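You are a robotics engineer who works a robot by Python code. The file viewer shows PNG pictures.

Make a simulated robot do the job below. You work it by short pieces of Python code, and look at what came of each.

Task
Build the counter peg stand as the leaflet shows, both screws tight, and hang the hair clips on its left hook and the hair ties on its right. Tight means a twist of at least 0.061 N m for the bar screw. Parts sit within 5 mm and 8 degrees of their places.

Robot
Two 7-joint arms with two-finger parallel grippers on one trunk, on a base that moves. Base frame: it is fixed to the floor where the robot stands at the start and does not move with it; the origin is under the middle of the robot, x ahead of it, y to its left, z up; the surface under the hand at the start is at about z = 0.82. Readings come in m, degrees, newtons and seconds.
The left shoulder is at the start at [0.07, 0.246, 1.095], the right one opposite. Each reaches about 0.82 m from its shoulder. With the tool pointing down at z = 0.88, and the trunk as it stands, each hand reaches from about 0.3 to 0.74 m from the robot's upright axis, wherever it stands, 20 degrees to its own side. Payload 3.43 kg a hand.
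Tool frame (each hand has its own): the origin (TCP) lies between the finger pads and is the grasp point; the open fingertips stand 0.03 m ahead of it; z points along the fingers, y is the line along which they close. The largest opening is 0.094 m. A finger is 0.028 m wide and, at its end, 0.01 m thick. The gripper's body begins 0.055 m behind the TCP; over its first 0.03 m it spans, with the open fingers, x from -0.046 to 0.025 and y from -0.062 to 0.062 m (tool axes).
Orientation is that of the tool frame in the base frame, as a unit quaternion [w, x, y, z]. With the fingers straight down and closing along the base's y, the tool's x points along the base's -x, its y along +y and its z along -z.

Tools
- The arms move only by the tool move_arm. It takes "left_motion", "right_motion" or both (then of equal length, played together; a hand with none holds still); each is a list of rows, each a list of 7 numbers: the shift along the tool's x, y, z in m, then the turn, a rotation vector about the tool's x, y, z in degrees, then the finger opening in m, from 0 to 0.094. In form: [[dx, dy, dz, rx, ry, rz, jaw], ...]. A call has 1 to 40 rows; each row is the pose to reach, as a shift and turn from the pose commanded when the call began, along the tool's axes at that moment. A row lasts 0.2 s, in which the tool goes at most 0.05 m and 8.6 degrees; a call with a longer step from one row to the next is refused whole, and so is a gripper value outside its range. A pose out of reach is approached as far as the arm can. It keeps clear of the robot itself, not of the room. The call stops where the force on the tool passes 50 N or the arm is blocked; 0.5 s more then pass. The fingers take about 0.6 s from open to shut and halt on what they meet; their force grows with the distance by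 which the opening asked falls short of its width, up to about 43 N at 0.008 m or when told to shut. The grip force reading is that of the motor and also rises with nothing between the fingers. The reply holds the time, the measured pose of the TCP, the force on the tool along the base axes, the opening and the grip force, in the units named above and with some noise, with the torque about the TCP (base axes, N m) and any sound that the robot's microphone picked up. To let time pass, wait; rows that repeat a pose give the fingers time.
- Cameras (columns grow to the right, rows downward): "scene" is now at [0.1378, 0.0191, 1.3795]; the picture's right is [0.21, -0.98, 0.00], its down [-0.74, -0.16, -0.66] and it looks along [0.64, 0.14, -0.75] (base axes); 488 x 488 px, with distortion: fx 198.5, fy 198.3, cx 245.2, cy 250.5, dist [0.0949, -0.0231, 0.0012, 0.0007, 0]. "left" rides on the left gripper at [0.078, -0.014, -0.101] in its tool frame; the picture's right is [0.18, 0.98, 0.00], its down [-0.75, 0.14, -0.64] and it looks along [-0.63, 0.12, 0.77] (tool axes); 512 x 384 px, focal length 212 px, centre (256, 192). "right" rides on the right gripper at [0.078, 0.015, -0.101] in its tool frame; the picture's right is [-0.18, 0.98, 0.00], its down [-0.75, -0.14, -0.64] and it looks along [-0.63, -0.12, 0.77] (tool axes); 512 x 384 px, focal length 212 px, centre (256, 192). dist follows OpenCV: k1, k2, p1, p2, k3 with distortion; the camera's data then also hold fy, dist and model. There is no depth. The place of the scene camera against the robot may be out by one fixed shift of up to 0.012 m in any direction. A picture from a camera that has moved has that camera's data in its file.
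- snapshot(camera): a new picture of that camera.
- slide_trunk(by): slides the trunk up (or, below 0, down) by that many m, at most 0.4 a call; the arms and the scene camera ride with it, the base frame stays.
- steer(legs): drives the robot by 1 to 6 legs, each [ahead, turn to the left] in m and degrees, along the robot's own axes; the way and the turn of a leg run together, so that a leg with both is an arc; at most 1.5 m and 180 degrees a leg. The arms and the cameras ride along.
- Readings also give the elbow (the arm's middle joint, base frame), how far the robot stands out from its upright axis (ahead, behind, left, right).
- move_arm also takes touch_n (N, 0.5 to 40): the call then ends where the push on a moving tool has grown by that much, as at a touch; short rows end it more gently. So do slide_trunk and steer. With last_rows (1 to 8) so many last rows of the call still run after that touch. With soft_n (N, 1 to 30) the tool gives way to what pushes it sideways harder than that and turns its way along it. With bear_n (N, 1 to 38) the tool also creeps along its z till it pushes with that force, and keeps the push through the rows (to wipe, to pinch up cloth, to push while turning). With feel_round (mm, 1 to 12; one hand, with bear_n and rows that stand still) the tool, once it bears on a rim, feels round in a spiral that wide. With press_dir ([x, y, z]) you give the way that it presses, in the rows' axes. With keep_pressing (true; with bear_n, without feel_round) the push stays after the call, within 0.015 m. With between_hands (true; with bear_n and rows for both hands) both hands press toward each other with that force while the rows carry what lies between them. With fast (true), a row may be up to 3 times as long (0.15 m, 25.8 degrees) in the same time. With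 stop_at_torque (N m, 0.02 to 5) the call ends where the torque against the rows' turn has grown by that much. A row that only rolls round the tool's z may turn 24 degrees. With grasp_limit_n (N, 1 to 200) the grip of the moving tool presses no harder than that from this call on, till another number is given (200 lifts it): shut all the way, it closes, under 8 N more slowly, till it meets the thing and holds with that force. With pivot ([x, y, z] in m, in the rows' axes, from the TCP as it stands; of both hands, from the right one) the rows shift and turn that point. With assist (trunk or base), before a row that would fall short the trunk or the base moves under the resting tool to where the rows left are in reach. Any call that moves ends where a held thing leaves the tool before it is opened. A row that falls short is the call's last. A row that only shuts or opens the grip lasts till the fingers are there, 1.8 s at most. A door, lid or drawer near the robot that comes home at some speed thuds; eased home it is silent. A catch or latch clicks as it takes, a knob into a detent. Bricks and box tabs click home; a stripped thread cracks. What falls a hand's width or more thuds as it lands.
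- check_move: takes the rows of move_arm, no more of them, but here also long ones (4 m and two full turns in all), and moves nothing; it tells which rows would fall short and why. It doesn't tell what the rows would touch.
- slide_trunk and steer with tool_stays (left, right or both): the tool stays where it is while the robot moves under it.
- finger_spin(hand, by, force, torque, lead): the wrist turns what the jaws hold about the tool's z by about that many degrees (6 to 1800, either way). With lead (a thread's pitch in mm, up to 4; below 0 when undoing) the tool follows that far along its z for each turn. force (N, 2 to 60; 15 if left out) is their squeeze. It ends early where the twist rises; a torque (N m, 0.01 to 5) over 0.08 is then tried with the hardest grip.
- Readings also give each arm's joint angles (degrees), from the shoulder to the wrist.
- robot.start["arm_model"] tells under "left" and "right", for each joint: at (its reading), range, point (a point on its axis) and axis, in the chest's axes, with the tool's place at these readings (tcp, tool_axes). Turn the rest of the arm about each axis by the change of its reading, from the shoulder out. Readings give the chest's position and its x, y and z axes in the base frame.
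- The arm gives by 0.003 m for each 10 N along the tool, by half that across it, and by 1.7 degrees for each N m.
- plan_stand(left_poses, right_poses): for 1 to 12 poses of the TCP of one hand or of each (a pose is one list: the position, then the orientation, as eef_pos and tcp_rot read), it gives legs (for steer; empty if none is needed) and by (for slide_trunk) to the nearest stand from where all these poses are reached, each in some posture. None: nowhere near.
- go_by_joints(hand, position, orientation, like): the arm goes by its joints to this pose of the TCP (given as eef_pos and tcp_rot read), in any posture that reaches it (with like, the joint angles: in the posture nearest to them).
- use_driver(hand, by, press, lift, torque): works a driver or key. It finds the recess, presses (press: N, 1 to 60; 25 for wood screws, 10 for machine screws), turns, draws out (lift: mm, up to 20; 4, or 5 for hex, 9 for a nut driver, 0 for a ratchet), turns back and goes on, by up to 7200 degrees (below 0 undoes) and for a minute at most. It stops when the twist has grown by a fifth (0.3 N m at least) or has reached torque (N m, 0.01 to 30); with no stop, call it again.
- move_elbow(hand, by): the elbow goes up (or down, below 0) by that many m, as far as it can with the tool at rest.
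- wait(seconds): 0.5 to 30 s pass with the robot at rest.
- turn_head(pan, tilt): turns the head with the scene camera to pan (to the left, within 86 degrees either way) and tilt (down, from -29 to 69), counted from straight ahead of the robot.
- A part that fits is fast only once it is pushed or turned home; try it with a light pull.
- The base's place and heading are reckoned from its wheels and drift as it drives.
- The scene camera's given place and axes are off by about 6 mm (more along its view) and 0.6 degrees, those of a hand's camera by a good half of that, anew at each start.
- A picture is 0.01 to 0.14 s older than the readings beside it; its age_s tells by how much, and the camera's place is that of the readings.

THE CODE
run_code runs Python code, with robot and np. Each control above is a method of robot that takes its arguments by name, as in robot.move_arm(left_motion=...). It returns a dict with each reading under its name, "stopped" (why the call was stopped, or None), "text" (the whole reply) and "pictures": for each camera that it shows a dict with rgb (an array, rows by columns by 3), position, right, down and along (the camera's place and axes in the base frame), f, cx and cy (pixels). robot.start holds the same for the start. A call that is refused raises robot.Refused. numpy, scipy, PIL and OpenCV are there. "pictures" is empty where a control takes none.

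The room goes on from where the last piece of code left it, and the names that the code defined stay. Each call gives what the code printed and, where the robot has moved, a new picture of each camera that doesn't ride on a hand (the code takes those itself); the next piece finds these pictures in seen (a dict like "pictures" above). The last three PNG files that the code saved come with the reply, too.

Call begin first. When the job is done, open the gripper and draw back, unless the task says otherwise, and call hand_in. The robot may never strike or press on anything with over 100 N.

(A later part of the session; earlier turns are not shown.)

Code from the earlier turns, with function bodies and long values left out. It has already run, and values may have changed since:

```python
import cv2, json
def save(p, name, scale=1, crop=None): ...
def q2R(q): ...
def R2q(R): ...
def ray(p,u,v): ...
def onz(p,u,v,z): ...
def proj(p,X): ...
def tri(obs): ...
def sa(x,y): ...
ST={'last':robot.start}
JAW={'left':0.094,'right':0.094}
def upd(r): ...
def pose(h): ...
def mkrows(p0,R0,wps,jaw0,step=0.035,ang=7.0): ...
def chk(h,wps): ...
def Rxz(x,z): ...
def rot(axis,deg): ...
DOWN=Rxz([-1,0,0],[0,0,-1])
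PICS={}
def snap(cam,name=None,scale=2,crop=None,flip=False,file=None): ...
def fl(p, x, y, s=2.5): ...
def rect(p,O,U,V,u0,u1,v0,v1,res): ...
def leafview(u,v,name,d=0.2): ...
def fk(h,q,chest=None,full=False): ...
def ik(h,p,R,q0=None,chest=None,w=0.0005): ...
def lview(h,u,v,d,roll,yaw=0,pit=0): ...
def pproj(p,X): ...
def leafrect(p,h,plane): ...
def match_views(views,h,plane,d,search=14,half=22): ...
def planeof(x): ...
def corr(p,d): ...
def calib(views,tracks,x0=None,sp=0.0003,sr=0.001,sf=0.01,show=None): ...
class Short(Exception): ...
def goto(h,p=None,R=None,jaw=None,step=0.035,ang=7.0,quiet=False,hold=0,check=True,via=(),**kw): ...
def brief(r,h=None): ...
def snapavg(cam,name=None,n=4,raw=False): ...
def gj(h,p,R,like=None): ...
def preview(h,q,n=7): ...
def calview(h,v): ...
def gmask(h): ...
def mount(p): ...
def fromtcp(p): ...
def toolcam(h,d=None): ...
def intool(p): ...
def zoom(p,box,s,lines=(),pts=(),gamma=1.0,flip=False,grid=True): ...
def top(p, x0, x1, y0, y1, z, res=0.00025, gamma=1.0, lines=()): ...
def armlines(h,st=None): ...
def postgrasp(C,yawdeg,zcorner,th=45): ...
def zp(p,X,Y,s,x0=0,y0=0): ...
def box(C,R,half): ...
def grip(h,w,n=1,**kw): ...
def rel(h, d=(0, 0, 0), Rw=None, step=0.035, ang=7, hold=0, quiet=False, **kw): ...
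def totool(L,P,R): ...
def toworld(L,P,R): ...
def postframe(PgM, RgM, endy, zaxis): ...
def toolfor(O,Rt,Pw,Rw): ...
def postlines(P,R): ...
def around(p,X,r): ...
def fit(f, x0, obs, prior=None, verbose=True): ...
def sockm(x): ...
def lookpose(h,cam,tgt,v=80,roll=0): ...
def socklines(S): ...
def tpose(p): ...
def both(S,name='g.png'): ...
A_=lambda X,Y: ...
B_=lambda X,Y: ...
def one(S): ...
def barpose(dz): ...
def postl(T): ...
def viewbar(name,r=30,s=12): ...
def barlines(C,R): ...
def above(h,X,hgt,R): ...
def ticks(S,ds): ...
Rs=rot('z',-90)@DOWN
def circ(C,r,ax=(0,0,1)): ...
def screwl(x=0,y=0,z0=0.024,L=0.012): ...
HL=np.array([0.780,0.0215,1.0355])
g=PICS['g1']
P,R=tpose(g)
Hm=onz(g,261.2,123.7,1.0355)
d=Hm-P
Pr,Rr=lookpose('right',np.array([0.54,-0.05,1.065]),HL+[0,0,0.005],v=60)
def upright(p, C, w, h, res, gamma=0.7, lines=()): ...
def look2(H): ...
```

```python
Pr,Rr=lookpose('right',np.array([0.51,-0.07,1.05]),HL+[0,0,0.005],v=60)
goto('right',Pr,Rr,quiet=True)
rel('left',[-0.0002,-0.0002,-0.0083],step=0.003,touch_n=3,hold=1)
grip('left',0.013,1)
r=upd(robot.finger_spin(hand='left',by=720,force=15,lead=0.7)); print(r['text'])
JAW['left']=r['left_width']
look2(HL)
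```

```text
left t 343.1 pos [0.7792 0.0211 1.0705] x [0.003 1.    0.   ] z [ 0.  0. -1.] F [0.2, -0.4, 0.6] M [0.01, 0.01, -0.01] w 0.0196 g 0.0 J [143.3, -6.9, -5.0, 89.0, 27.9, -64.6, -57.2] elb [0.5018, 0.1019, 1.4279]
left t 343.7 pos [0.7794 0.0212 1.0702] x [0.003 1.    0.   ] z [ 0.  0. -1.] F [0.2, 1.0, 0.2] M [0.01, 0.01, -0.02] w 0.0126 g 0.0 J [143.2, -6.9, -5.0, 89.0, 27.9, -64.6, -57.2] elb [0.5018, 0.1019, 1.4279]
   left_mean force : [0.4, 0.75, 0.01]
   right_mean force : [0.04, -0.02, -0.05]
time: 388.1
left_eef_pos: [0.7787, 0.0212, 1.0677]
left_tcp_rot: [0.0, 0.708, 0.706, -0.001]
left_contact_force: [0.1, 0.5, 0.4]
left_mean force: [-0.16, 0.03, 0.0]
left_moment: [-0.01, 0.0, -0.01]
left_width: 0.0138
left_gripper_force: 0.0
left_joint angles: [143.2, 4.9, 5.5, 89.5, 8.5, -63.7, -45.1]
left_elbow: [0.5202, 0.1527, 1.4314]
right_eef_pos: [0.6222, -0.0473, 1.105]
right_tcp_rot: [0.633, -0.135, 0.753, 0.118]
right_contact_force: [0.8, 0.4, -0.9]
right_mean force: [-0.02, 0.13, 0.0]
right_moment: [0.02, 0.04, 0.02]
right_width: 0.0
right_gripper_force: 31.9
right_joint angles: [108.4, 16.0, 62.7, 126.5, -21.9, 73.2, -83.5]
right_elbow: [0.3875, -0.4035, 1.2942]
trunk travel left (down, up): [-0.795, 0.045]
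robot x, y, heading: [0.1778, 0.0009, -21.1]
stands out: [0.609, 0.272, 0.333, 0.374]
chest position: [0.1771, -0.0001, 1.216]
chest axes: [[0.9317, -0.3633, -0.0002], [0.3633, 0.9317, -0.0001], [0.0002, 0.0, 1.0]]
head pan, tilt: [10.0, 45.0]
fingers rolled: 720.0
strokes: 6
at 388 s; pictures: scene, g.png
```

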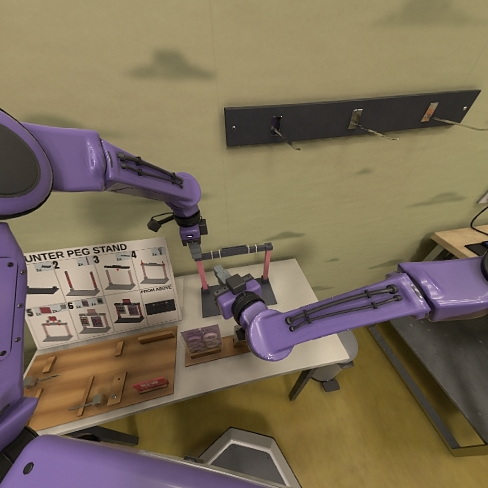

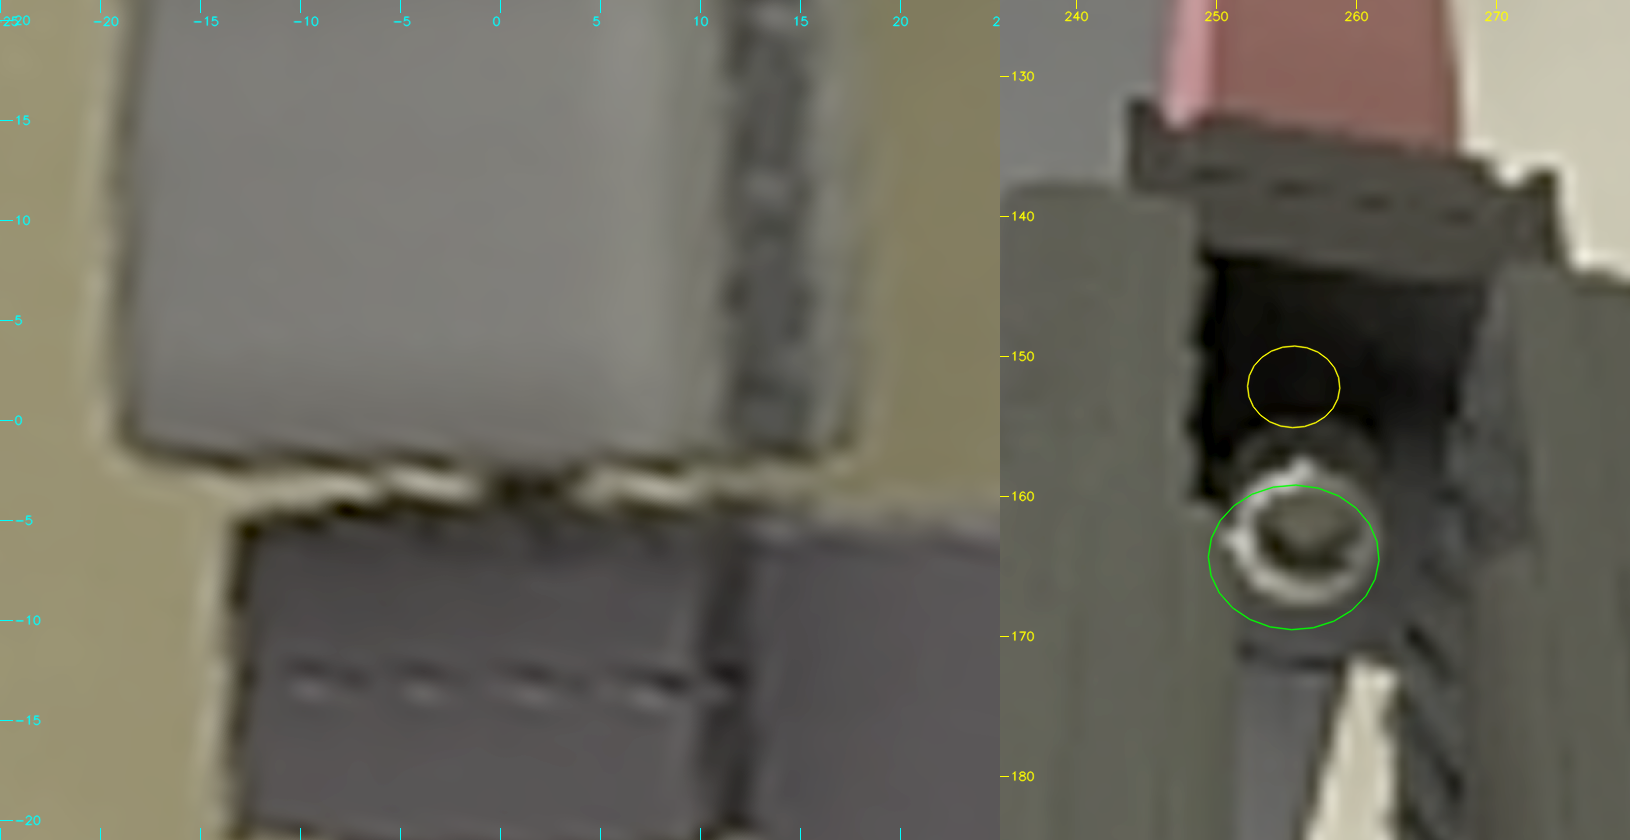

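```python
rel('left',[0,0,0.010],step=0.004,hold=1,quiet=True)
look2(HL)
```

```text
at 389 s; pictures: scene, g.png
```

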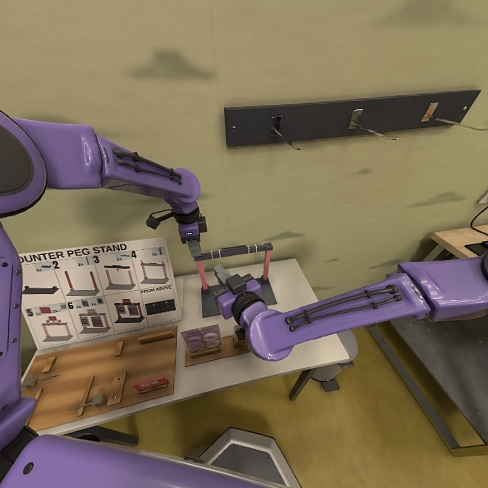

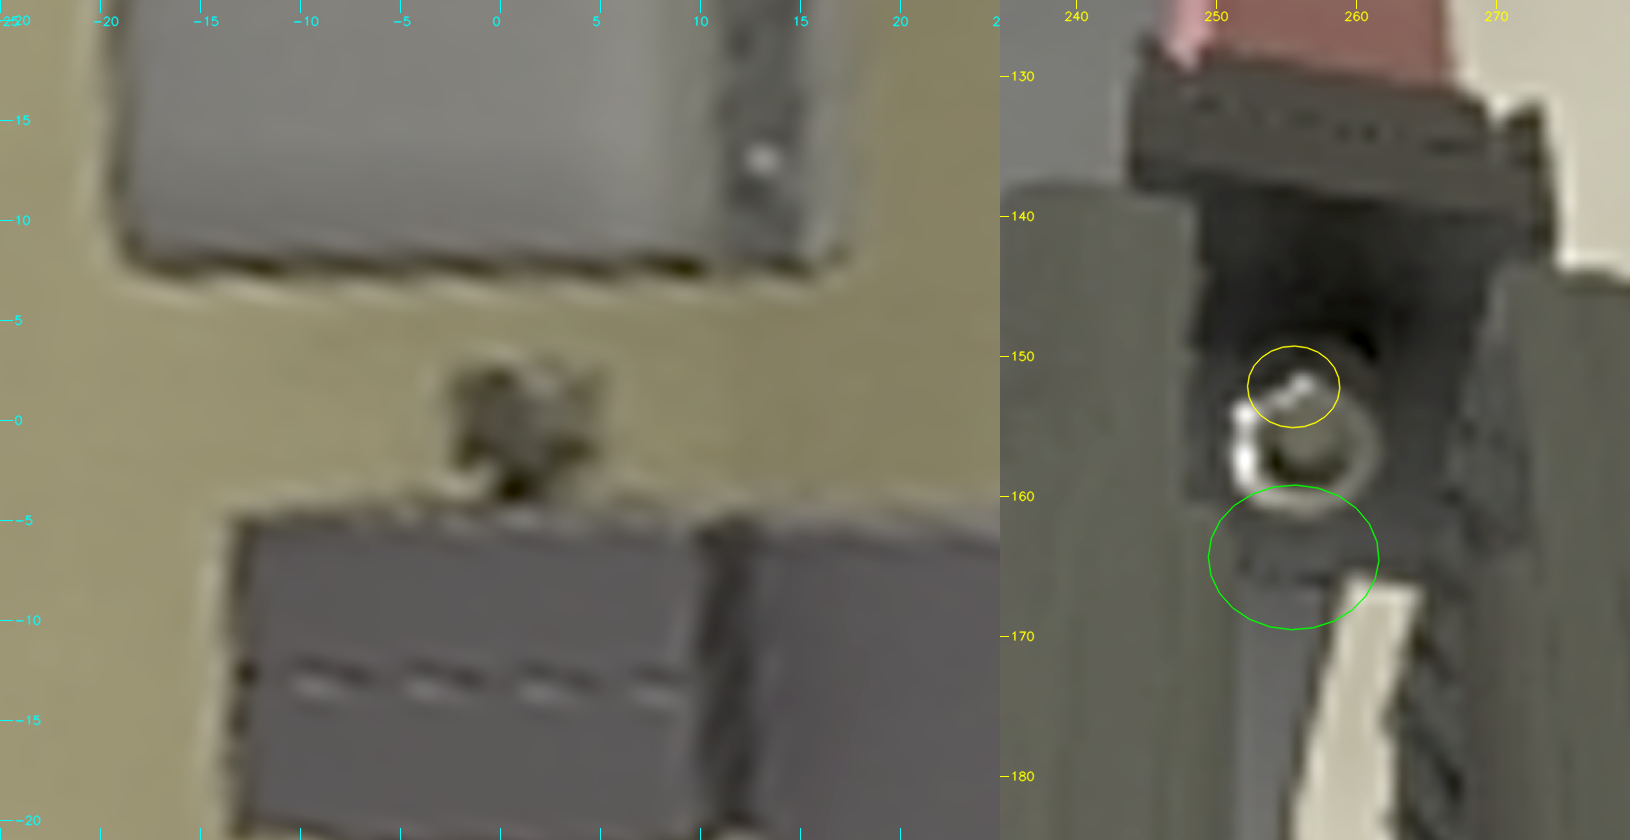

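```python
rel('left',[0.0005,0,-0.0087],step=0.003,touch_n=3,hold=1,quiet=True)
r=upd(robot.finger_spin(hand='left',by=1440,force=15,lead=0.7,torque=0.11)); brief(r,'left')
JAW['left']=r['left_width']
look2(HL)
```

```text
left t 449.8 pos [0.7789 0.0206 1.0686] x [ 0.999 -0.052 -0.01 ] z [-0.01  0.   -1.  ] F [-0.1, -0.1, -0.5] M [0.01, 0.0, 0.01] w 0.013 g 0.0 J [137.5, 24.1, 25.1, 89.1, -18.6, -73.2, -115.9] elb [0.56, 0.2313, 1.3961]
STOPPED: it turns too hard, or the strokes slip, at about 0.09 N m
   left_mean force : [-0.12, 0.02, 0.17]
   right_mean force : [-0.23, 0.18, 0.24]
   fingers rolled : 794.0
   strokes : 8
at 450 s; pictures: scene, g.png
```

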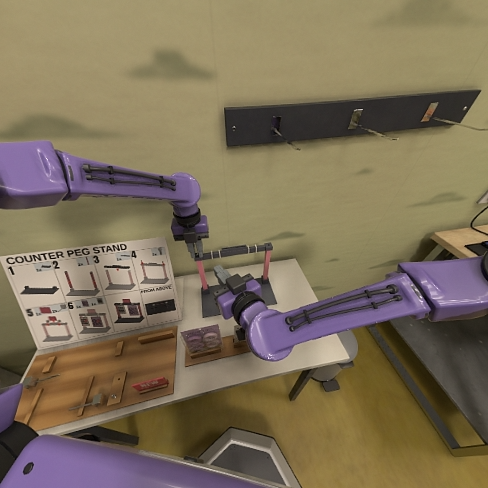

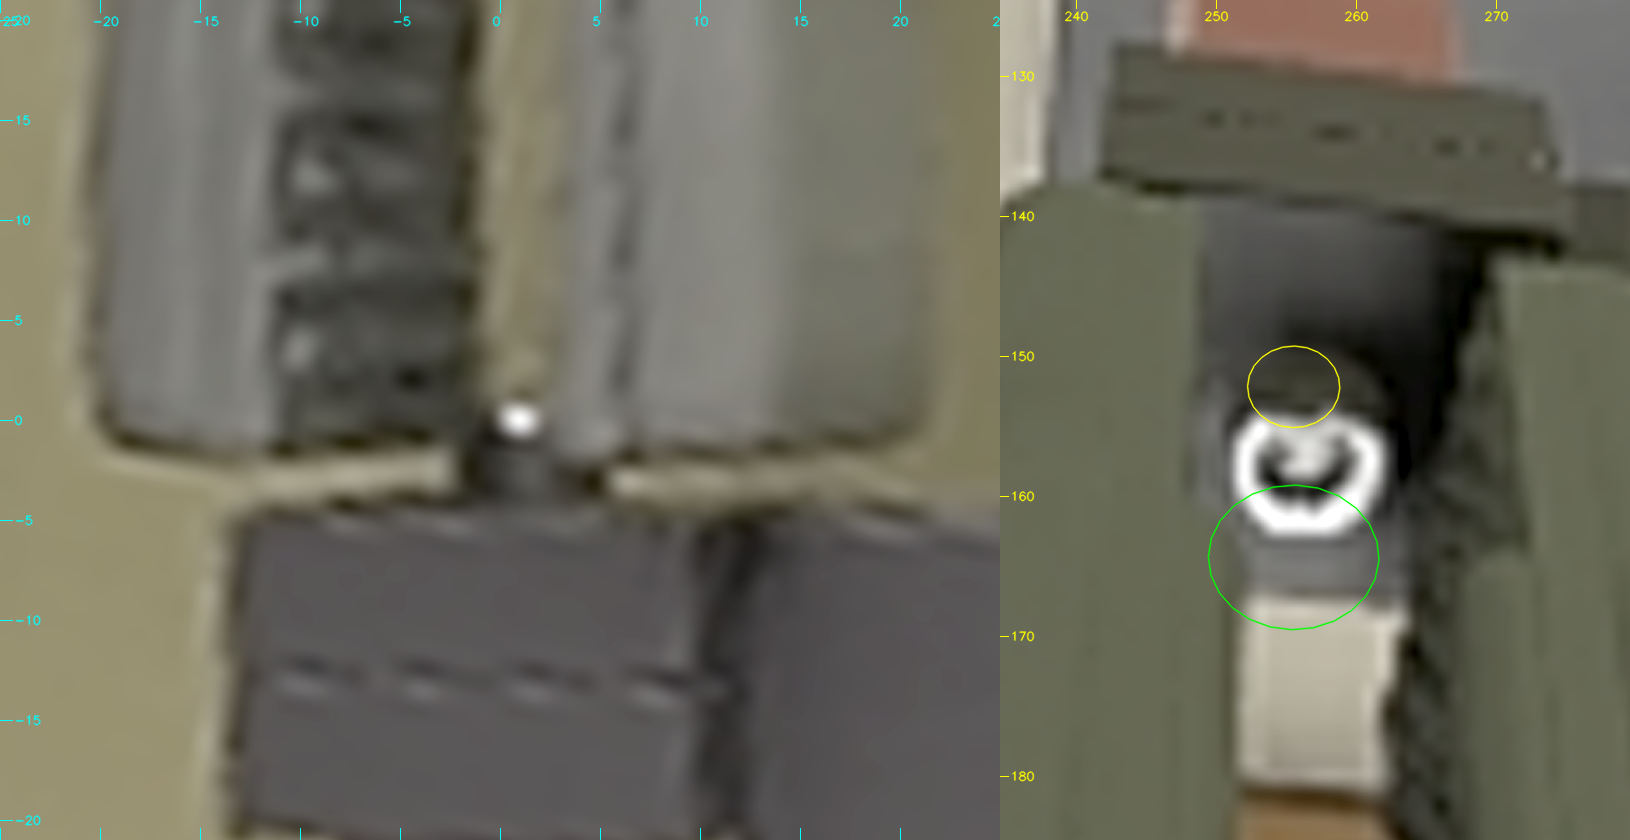

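```python
rel('left',[0,0,0.012],step=0.004,quiet=True)
P,R=pose('left')
goto('left',P,Rs,hold=2)
look2(HL)
```

```text
left t 454.4 pos [0.779  0.0206 1.0794] x [-0.003  1.    -0.   ] z [ 0.003  0.    -1.   ] F [0.1, 0.4, 0.0] M [0.0, -0.02, -0.02] w 0.013 g 0.2 J [144.5, 5.6, 6.4, 89.4, 7.8, -65.5, -43.1] elb [0.5207, 0.1544, 1.4322]
   left_mean force : [-0.14, 0.1, -0.26]
   right_mean force : [-0.29, -0.03, 0.04]
at 454 s; pictures: scene, g.png
```

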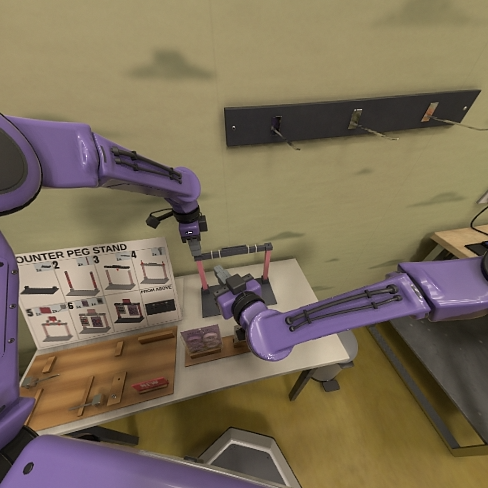

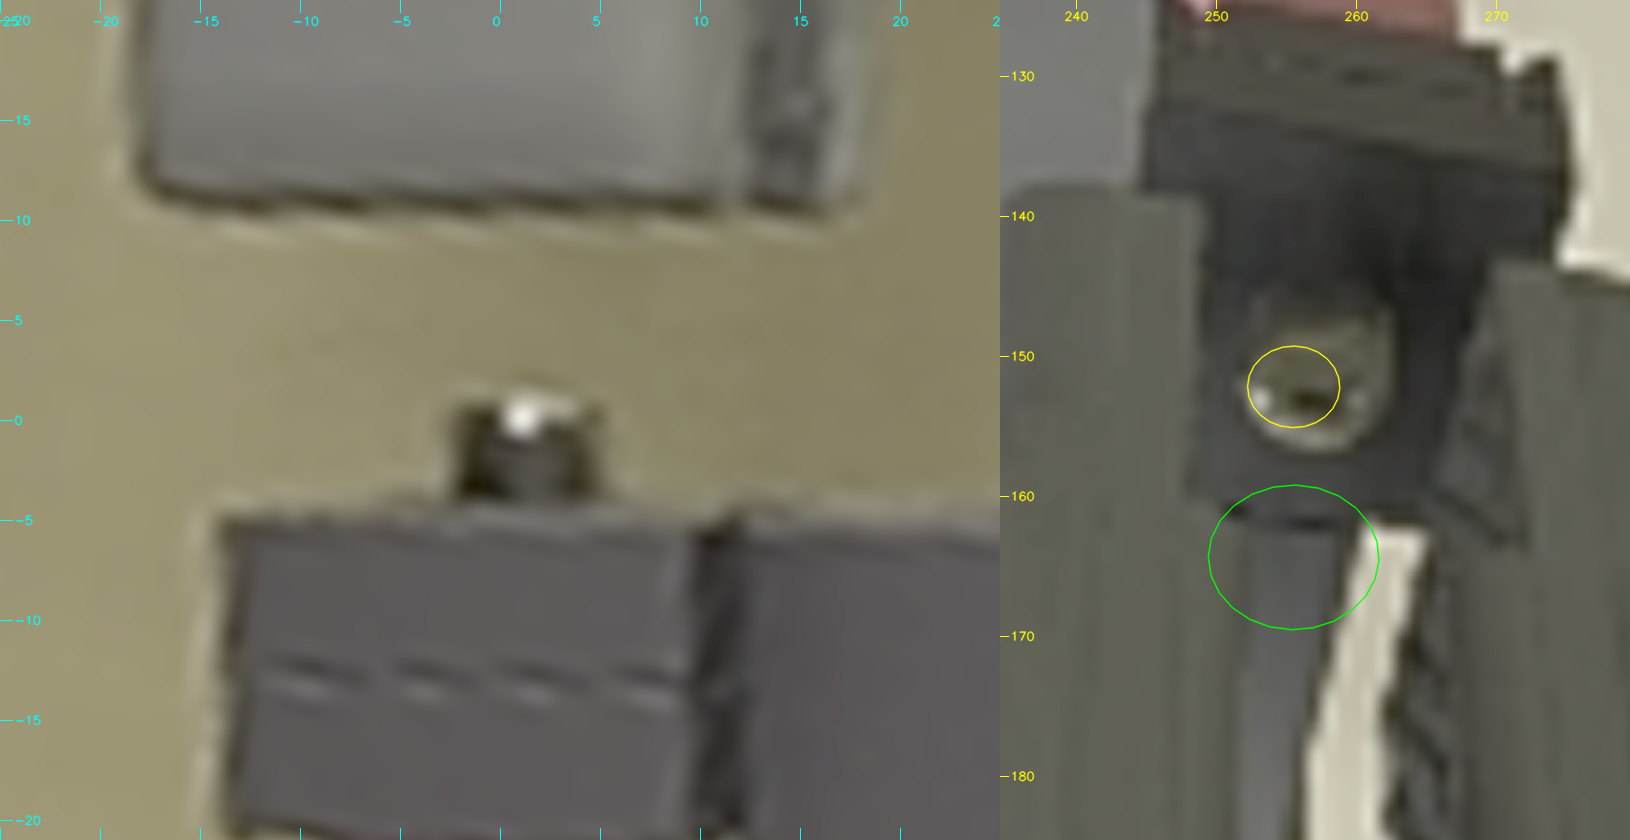

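```python
def meanFM(h,n=6):
    F=[];M=[]
    for i in range(n):
        r=upd(robot.wait(seconds=0.5)); F.append(r[h+'_mean force']); M.append(r[h+'_moment'])
        for k in r:
            if 'sound' in k or 'heard' in k: print(k,r[k])
    return np.mean(F,0),np.mean(M,0)
def trel(h,rows,**kw):
    r=upd(robot.move_arm(**{h+'_motion':[[*map(float,x),float(JAW[h])] for x in rows]},**kw))
    if r['stopped']: print('STOP',r['stopped'])
    for k in r:
        if k not in robot.start and 'joints allow' not in k and 'mean force' not in k and 'stopped in' not in k: print('  ',k,':',r[k])
    return r
rel('left',[0.0011,0.0,-0.0138],step=0.002,touch_n=3,hold=1)
print('open',meanFM('left',6))
grip('left',0.0,2)
print('shut',meanFM('left',6))
for i in range(4):
    trel('left',[[0,0,0,0,0,2],[0,0,0,0,0,4]])
    F,M=meanFM('left',6); print(4*(i+1),F,M,ST['last']['left_width'])
    if abs(M[2])>0.13: break
```

```text
left t 456.2 pos [0.7794 0.0203 1.0667] x [-0.003  1.     0.001] z [ 0.001  0.001 -1.   ] F [-0.6, -0.2, -0.2] M [0.01, 0.01, 0.02] w 0.013 g 0.0 J [143.0, 5.6, 6.3, 89.6, 7.0, -63.5, -43.7] elb [0.5249, 0.1567, 1.4299]
open (array([0.01  , 0.    , 0.1633]), array([ 0.0083, -0.0017,  0.0083]))
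left t 460.0 pos [0.7796 0.0201 1.0666] x [-0.003  1.     0.001] z [ 0.001  0.001 -1.   ] F [0.8, -0.2, -0.3] M [-0.07, 0.03, 0.0] w 0.0072 g 42.8 J [142.9, 5.6, 6.3, 89.5, 7.0, -63.5, -43.7] elb [0.5249, 0.1567, 1.4299]
   left_mean force : [0.22, 0.18, 0.21]
   right_mean force : [0.04, 0.0, -0.22]
shut (array([ 0.085 , -0.03  ,  0.4833]), array([-0.0083,  0.0167, -0.005 ]))
4 [-0.015   0.1417  0.325 ] [0.0017 0.0217 0.0333] 0.0072
8 [-0.0917  0.2383  0.4967] [ 0.0117 -0.0133  0.0417] 0.0071
12 [-0.1817  0.1633  0.45  ] [0.0033 0.005  0.0033] 0.0071
16 [-0.1933 -0.0133  0.3883] [0.0083 0.0083 0.0317] 0.0071
at 479 s; pictures: scene
```

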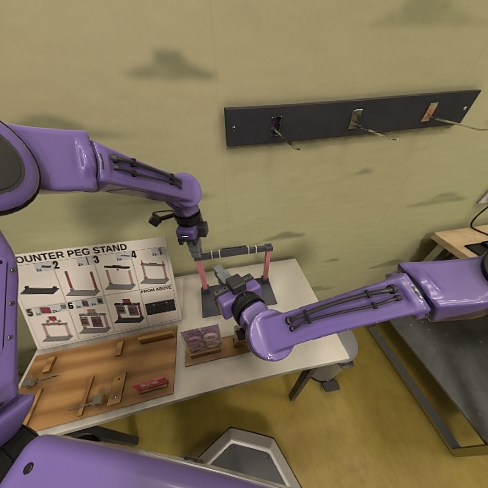

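```python
def yaw(h): R=pose(h)[1]; return np.degrees(np.arctan2(R[1,0],R[0,0]))
y0=yaw('left')
r=trel('left',[[0,0,0,0,0,6*(i+1)] for i in range(8)],stop_at_torque=0.10); print(y0,yaw('left'),r['left_moment'],r['left_width'],r['time'])
```

```text
STOP stopped in row 8 (left hand): the torque grew by the amount asked; the commanded pose is now the measured one
74.06072407474402 27.183147051343816 [-0.01, 0.0, 0.0] 0.0068 482.9
at 483 s; pictures: scene
```

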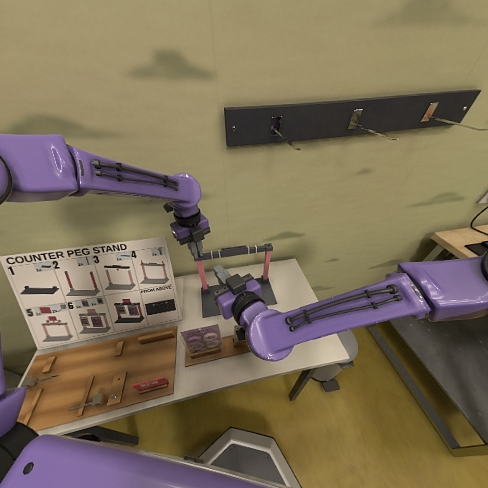

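```python
grip('left',0.014,1)
P,R=pose('left'); goto('left',P,Rs,quiet=True)
ga=snapavg('left','ga',n=8)
r=upd(robot.finger_spin(hand='left',by=240,force=40,torque=0.15)); brief(r,'left'); JAW['left']=r['left_width']
P,R=pose('left'); goto('left',P,Rs,quiet=True,hold=1)
gb=snapavg('left','gb',n=8)
save(np.hstack([zoom(intool(g),(242,148,272,178),24,gamma=0.6) for g in(ga,gb)]),'g.png')
```

```text
left t 483.4 pos [0.7805 0.0218 1.0671] x [0.889 0.459 0.001] z [-0.001  0.004 -1.   ] F [-0.1, -0.1, -0.4] M [0.0, -0.02, -0.01] w 0.014 g 0.1 J [139.8, 18.3, 18.6, 89.1, -11.9, -68.7, -91.9] elb [0.5483, 0.209, 1.4115]
   left_mean force : [0.29, 0.17, 0.05]
   right_mean force : [-0.01, -0.01, -0.24]
left t 519.3 pos [0.7811 0.0203 1.0675] x [-0.391  0.92  -0.002] z [-0.005 -0.004 -1.   ] F [-1.0, -0.2, -0.1] M [0.0, -0.03, 0.0] w 0.0131 g 0.0 J [143.0, 2.2, 3.1, 89.0, 13.0, -63.7, -24.8] elb [0.5179, 0.1419, 1.4274]
STOPPED: the twist at the wrist rose to the torque asked for
   left_mean force : [0.06, 0.17, 0.03]
   right_mean force : [-0.18, -0.13, 0.25]
   fingers rolled : 213.0
   strokes : 5
at 521 s; pictures: scene, g.png
```

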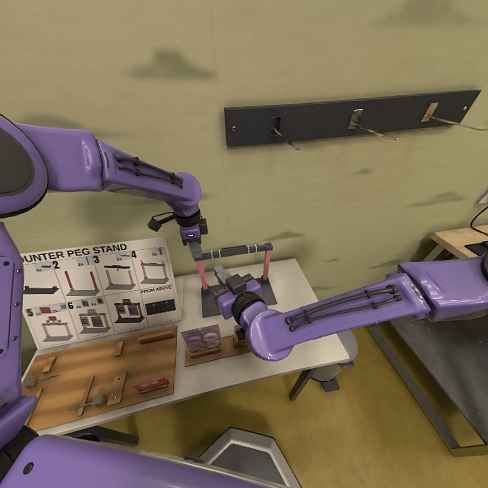

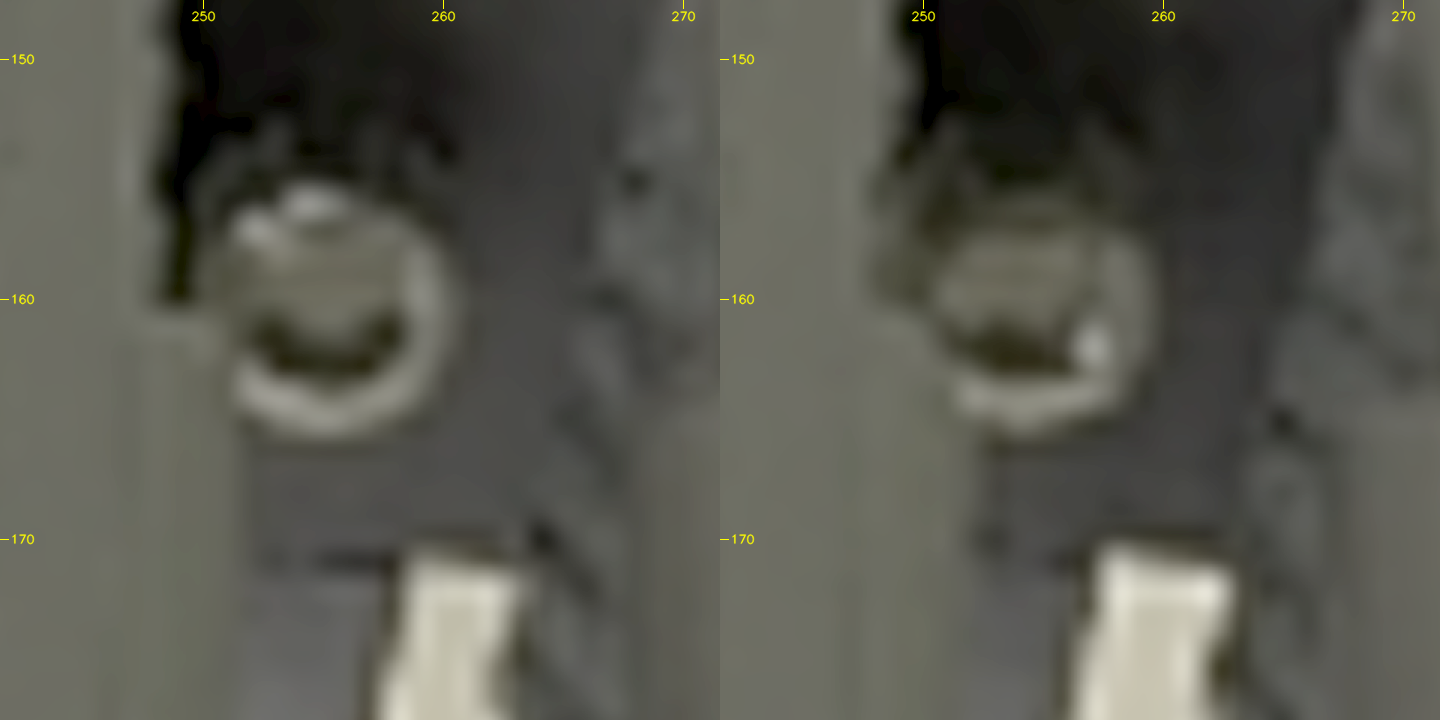

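```python
rel('left',[-0.0008,0,0],quiet=True)
grip('left',0.0,2)
for k in range(2):
    y0=yaw('left')
    r=trel('left',[[0,0,0,0,0,5*(i+1)] for i in range(6)],stop_at_torque=0.08); print(y0,yaw('left'),r['left_moment'],r['left_width'],r['time'])
grip('left',0.02,1)
```

```text
left t 521.9 pos [0.7805 0.0212 1.0673] x [ 0.006  1.    -0.001] z [ 0.004 -0.001 -1.   ] F [-0.4, 0.6, 0.9] M [0.0, 0.07, 0.02] w 0.0067 g 43.3 J [143.0, 6.8, 7.3, 89.6, 5.2, -63.7, -42.8] elb [0.5257, 0.1631, 1.4272]
   left_mean force : [-0.16, -0.1, 0.78]
   right_mean force : [0.11, -0.32, -0.1]
89.67566740116312 60.158101475235206 [0.0, -0.01, 0.07] 0.0059 524.0
STOP stopped in row 3 (left hand): the torque grew by the amount asked; the commanded pose is now the measured one
60.158101475235206 54.769987957336845 [0.02, 0.02, 0.01] 0.0061 525.0
left t 525.6 pos [0.7799 0.0211 1.0678] x [0.562 0.827 0.002] z [ 0.002  0.001 -1.   ] F [0.2, 0.4, 0.1] M [0.05, 0.03, -0.01] w 0.0202 g 0.1 J [141.4, 13.7, 13.9, 89.3, -5.3, -66.4, -68.8] elb [0.5382, 0.1911, 1.4185]
   left_mean force : [0.2, 0.22, 0.2]
   right_mean force : [0.12, 0.16, -0.04]
at 526 s; pictures: scene
```

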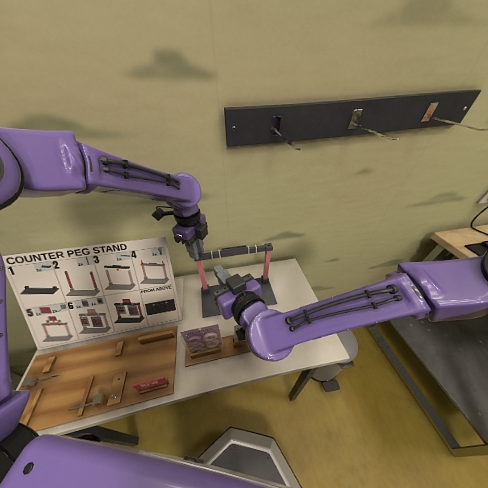

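```python
trel('left',[[0,0,0,0,0,-5.5]])
grip('left',0.0,2)
F,M=meanFM('left',6); print(round(yaw('left'),1),F,M,ST['last']['left_width'])
for i in range(4):
    trel('left',[[0,0,0,0,0,1.5],[0,0,0,0,0,3]])
    F,M=meanFM('left',8); print(round(yaw('left'),1),F,M,ST['last']['left_width'])
    if abs(M[2])>0.11: break
```

```text
left t 527.1 pos [0.7803 0.0212 1.0678] x [0.482 0.876 0.004] z [ 0.002  0.004 -1.   ] F [0.0, -0.1, 1.4] M [0.0, 0.01, -0.03] w 0.0063 g 42.9 J [141.6, 12.6, 12.8, 89.2, -3.7, -65.9, -64.6] elb [0.5391, 0.1865, 1.4195]
   left_mean force : [0.18, -0.39, 0.74]
   right_mean force : [-0.08, 0.14, -0.24]
61.2 [0.1367 0.195  1.02  ] [ 0.0233 -0.005   0.0017] 0.0063
58.2 [0.2875 0.0975 0.68  ] [ 0.0025 -0.0137  0.04  ] 0.0062
55.3 [0.29   0.0712 0.565 ] [ 0.0138 -0.0138  0.055 ] 0.0065
52.4 [ 0.3888 -0.1025  0.445 ] [-0.0213 -0.0125  0.0625] 0.0065
49.2 [-0.0638 -0.2425  0.4525] [-0.0012  0.01    0.0762] 0.0065
at 549 s; pictures: scene
```

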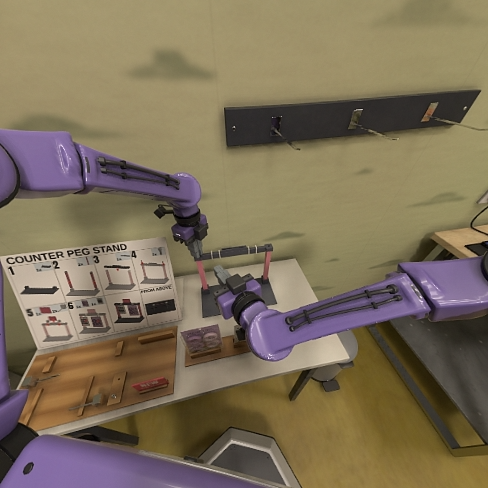

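```python
for i in range(5):
    trel('left',[[0,0,0,0,0,1.5],[0,0,0,0,0,3]])
    F,M=meanFM('left',10); print(round(yaw('left'),1),F,M,ST['last']['left_width'])
    if abs(M[2])>0.11: break
```

```text
46.3 [ 0.185 -0.176  0.395] [0.002 0.007 0.065] 0.0065
43.3 [ 0.274 -0.231  0.594] [-0.014  0.     0.073] 0.0066
40.3 [ 0.376 -0.249  0.611] [ 0.006 -0.005  0.071] 0.0066
37.2 [ 0.361 -0.099  0.454] [-0.005 -0.004  0.084] 0.0064
34.3 [ 0.384 -0.158  0.594] [0.008 0.002 0.072] 0.0064
at 579 s; pictures: scene
```

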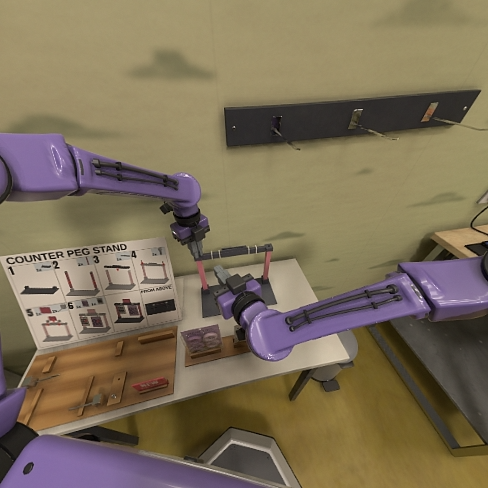

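```python
grip('left',0.02,1)
rel('left',[0,0,0.02],step=0.005,quiet=True)
goto('left',pose('left')[0]+[0,0,0.02],Rs,quiet=True)
look2(HL)
goto('right',[0.55,-0.36,1.12],rot('y',-45)@DOWN)
goto('left',[0.67,0.10,1.10],rot('z',-110)@DOWN)
r=upd(robot.steer(legs=[[0,21]])); print(r['robot x, y, heading'],r['stopped'],r['chest position']); brief(r)
```

```text
left t 579.4 pos [0.7811 0.022  1.0669] x [0.826 0.563 0.002] z [ 0.001  0.002 -1.   ] F [-0.6, -1.2, 0.1] M [0.0, -0.02, 0.0] w 0.0204 g 0.1 J [140.2, 18.1, 18.2, 89.4, -11.4, -68.5, -85.4] elb [0.5463, 0.2055, 1.4104]
   left_mean force : [0.19, -0.02, -0.22]
   right_mean force : [0.42, -0.23, 0.17]
right t 585.7 pos [ 0.5505 -0.3593  1.1208] x [-0.708  0.004 -0.706] z [ 0.706  0.005 -0.708] F [0.1, -0.6, 0.2] M [-0.02, 0.0, 0.03] w 0.0 g 32.0 J [152.0, 68.1, 33.5, 137.1, 56.9, 52.5, -140.4] elb [0.1315, -0.5285, 1.3158]
left t 587.2 pos [0.67   0.0988 1.1012] x [ 0.339  0.941 -0.002] z [-0.004 -0.001 -1.   ] F [0.9, 0.0, 0.8] M [0.0, 0.0, 0.01] w 0.0204 g 0.1 J [168.5, 17.2, 3.0, 120.7, -6.7, -59.0, -58.4] elb [0.4433, 0.254, 1.4823]
[0.1735, 0.0017, -0.0] None [0.1769, -0.0002, 1.2173]
left t 588.9 pos [0.5994 0.2712 1.1002] x [-0.028  1.    -0.004] z [-0.004 -0.004 -1.   ] F [-0.4, -0.6, -0.5] M [0.04, 0.01, -0.04] w 0.0204 g 0.0 J [168.4, 17.2, 2.9, 120.7, -6.6, -59.1, -58.3] elb [0.3309, 0.3314, 1.4821]
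right t 588.9 pos [ 0.6556 -0.2003  1.1212] x [-0.662 -0.258 -0.704] z [ 0.656  0.255 -0.711] F [0.6, -0.3, 0.5] M [-0.01, -0.01, -0.02] w 0.0 g 32.2 J [152.1, 67.9, 33.4, 137.1, 56.8, 52.7, -140.5] elb [0.3252, -0.5099, 1.3152]
at 589 s; pictures: scene, g.png
```

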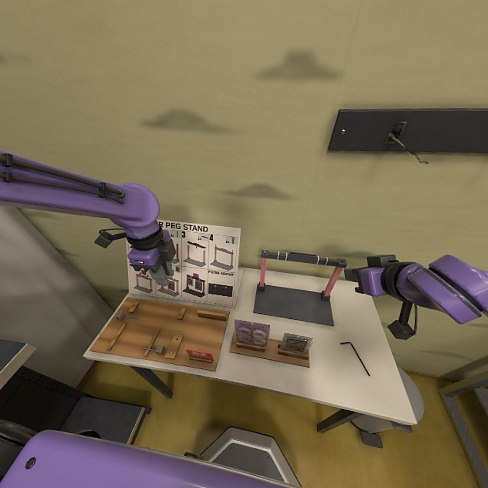

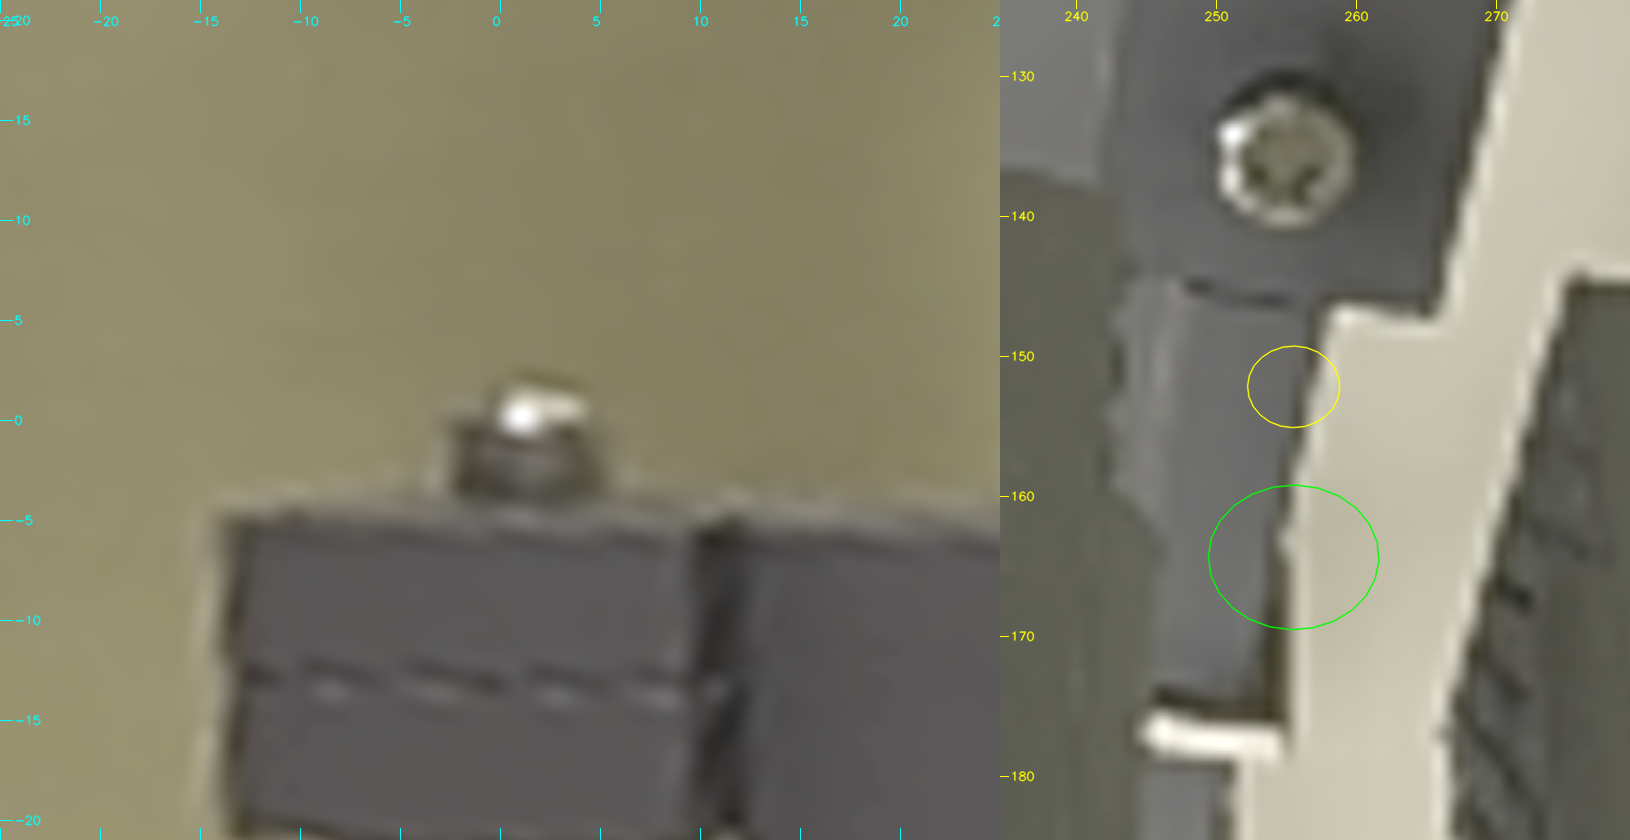

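```python
r=upd(robot.turn_head(pan=10,tilt=55))
goto('left',[0.4968,0.2722,0.885],Rs,jaw=0.02,via=[(np.array([0.55,0.272,0.97]),Rs),(np.array([0.515,0.272,0.90]),Rs)],step=0.025,hold=2)
g=snapavg('left','g1',n=6); P,R=tpose(g)
save(zoom(intool(g),(230,120,290,180),14,[circ([0,0,0.039],0.0036)],gamma=0.8),'g.png'); print(P,pose('left')[0])
```

```text
left t 592.8 pos [0.4962 0.2709 0.8865] x [-0.003  1.    -0.001] z [ 0.001 -0.001 -1.   ] F [-0.7, -0.3, 0.7] M [0.02, 0.0, 0.0] w 0.0204 g 0.1 J [137.5, 4.6, -4.2, 136.6, -32.0, -0.9, -63.6] elb [0.4613, 0.2752, 1.407]
   left_mean force : [-0.06, 0.45, -0.83]
   right_mean force : [-0.29, 0.12, 0.56]
[0.4971 0.2707 0.8863] [0.4962 0.2709 0.8865]
at 593 s; pictures: scene, g.png
```

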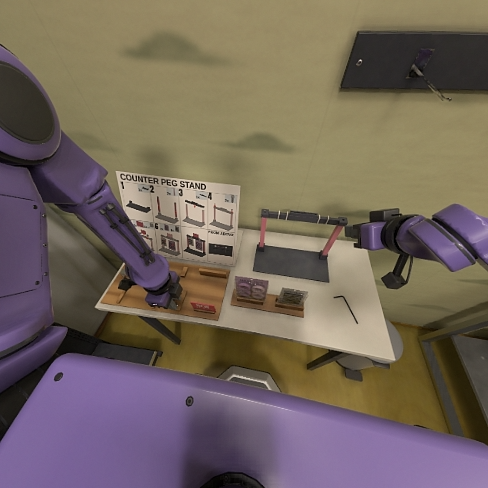

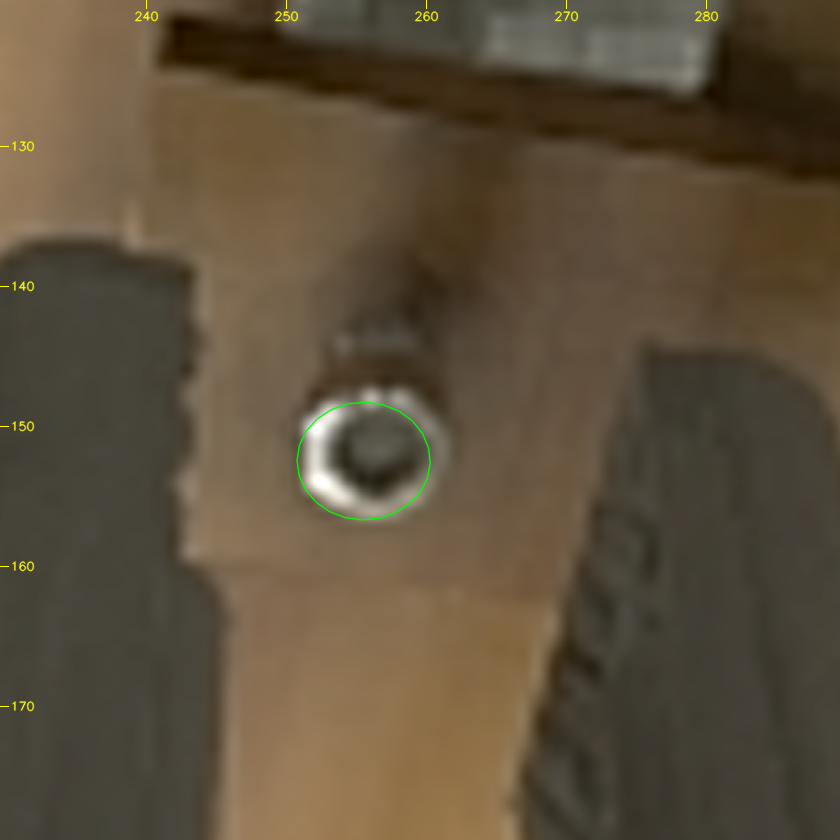

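```python
rel('left',[0.0005,0.0002,-0.0158],step=0.005,touch_n=3,hold=2)
g=snapavg('left','g1',n=6); P,R=tpose(g); print(P)
save(zoom(intool(g),(230,130,290,190),14,[circ([0,0,0.024],0.00425)],gamma=0.8),'g.png')
```

```text
left t 594.2 pos [0.4973 0.2729 0.8694] x [-0.003  1.    -0.001] z [ 0.001 -0.001 -1.   ] F [0.1, -0.2, -0.5] M [0.0, 0.01, 0.03] w 0.0204 g 0.0 J [133.5, 3.5, -4.4, 134.8, -32.4, 2.0, -63.9] elb [0.478, 0.2658, 1.3919]
   left_mean force : [0.05, 0.3, -0.47]
   right_mean force : [0.11, -0.04, 0.27]
[0.4974 0.2728 0.8701]
at 594 s; pictures: scene, g.png
```

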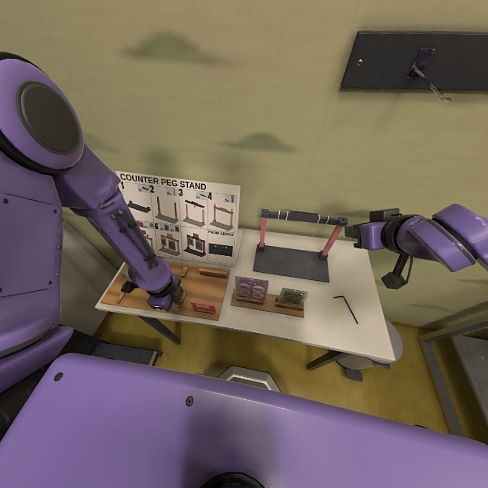

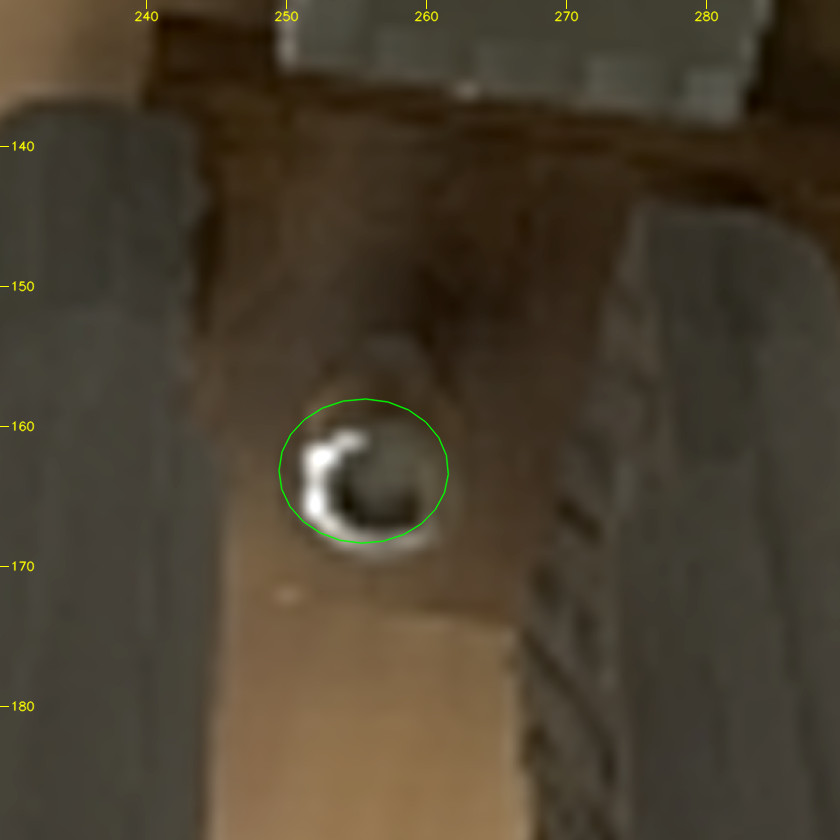

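```python
rel('left',[0.0005,0,0],quiet=True)
grip('left',0.0,2); r=upd(robot.wait(seconds=0.5)); print(r['left_width'])
rel('left',[0,0,0.02],step=0.003,touch_n=8)
goto('left',[0.60,0.27,1.11],Rs,via=[(np.array([0.52,0.272,0.905]),Rs),(np.array([0.555,0.272,0.98]),Rs)],step=0.025)
r=upd(robot.steer(legs=[[0,-35]])); print(r['robot x, y, heading'],r['stopped'],r['chest position']); brief(r)
r=upd(robot.turn_head(pan=20,tilt=25))
g4=snapavg('left','g4',n=6)
save(zoom(intool(g4),(235,130,280,180),14,screwl(),gamma=0.7),'g.png')
```

```text
left t 595.5 pos [0.499  0.2724 0.8696] x [-0.003  1.    -0.001] z [ 0.001 -0.001 -1.   ] F [0.0, -0.4, 0.8] M [0.01, 0.03, 0.02] w 0.0067 g 42.5 J [133.4, 3.6, -4.3, 134.6, -32.4, 1.8, -63.9] elb [0.4747, 0.2684, 1.3945]
   left_mean force : [0.03, 0.09, -0.04]
   right_mean force : [0.21, -0.25, -0.06]
0.0067
left t 597.9 pos [0.4977 0.2726 0.8894] x [-0.003  1.    -0.001] z [ 0.001 -0.001 -1.   ] F [-0.4, 0.1, 0.3] M [-0.01, 0.01, 0.03] w 0.0067 g 42.8 J [138.3, 5.1, -4.2, 136.8, -32.1, -1.9, -63.4] elb [0.4619, 0.2726, 1.4177]
left t 600.8 pos [0.6015 0.2692 1.1106] x [ 0.007  1.    -0.003] z [-0.    -0.003 -1.   ] F [0.9, 0.3, 0.5] M [-0.03, 0.01, 0.0] w 0.0067 g 42.8 J [169.5, 18.3, 4.0, 120.4, -7.2, -61.2, -58.1] elb [0.3258, 0.334, 1.4816]
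[0.1773, 0.0012, -35.4] None [0.1774, 0.0008, 1.2183]
left t 603.0 pos [ 0.6792 -0.0244  1.1094] x [ 0.582  0.813 -0.003] z [-0.001 -0.003 -1.   ] F [0.8, -0.5, 0.2] M [-0.02, -0.05, 0.02] w 0.0067 g 42.9 J [169.4, 18.3, 4.1, 120.2, -7.2, -61.3, -58.1] elb [0.491, 0.1841, 1.4827]
right t 603.0 pos [ 0.4518 -0.4403  1.1207] x [-0.689  0.171 -0.704] z [ 0.683 -0.173 -0.71 ] F [-0.6, -0.4, -0.4] M [-0.02, 0.0, 0.04] w 0.0 g 31.9 J [152.2, 68.0, 33.3, 137.1, 56.7, 52.7, -140.5] elb [0.0065, -0.4996, 1.3135]
at 604 s; pictures: scene, g.png
```

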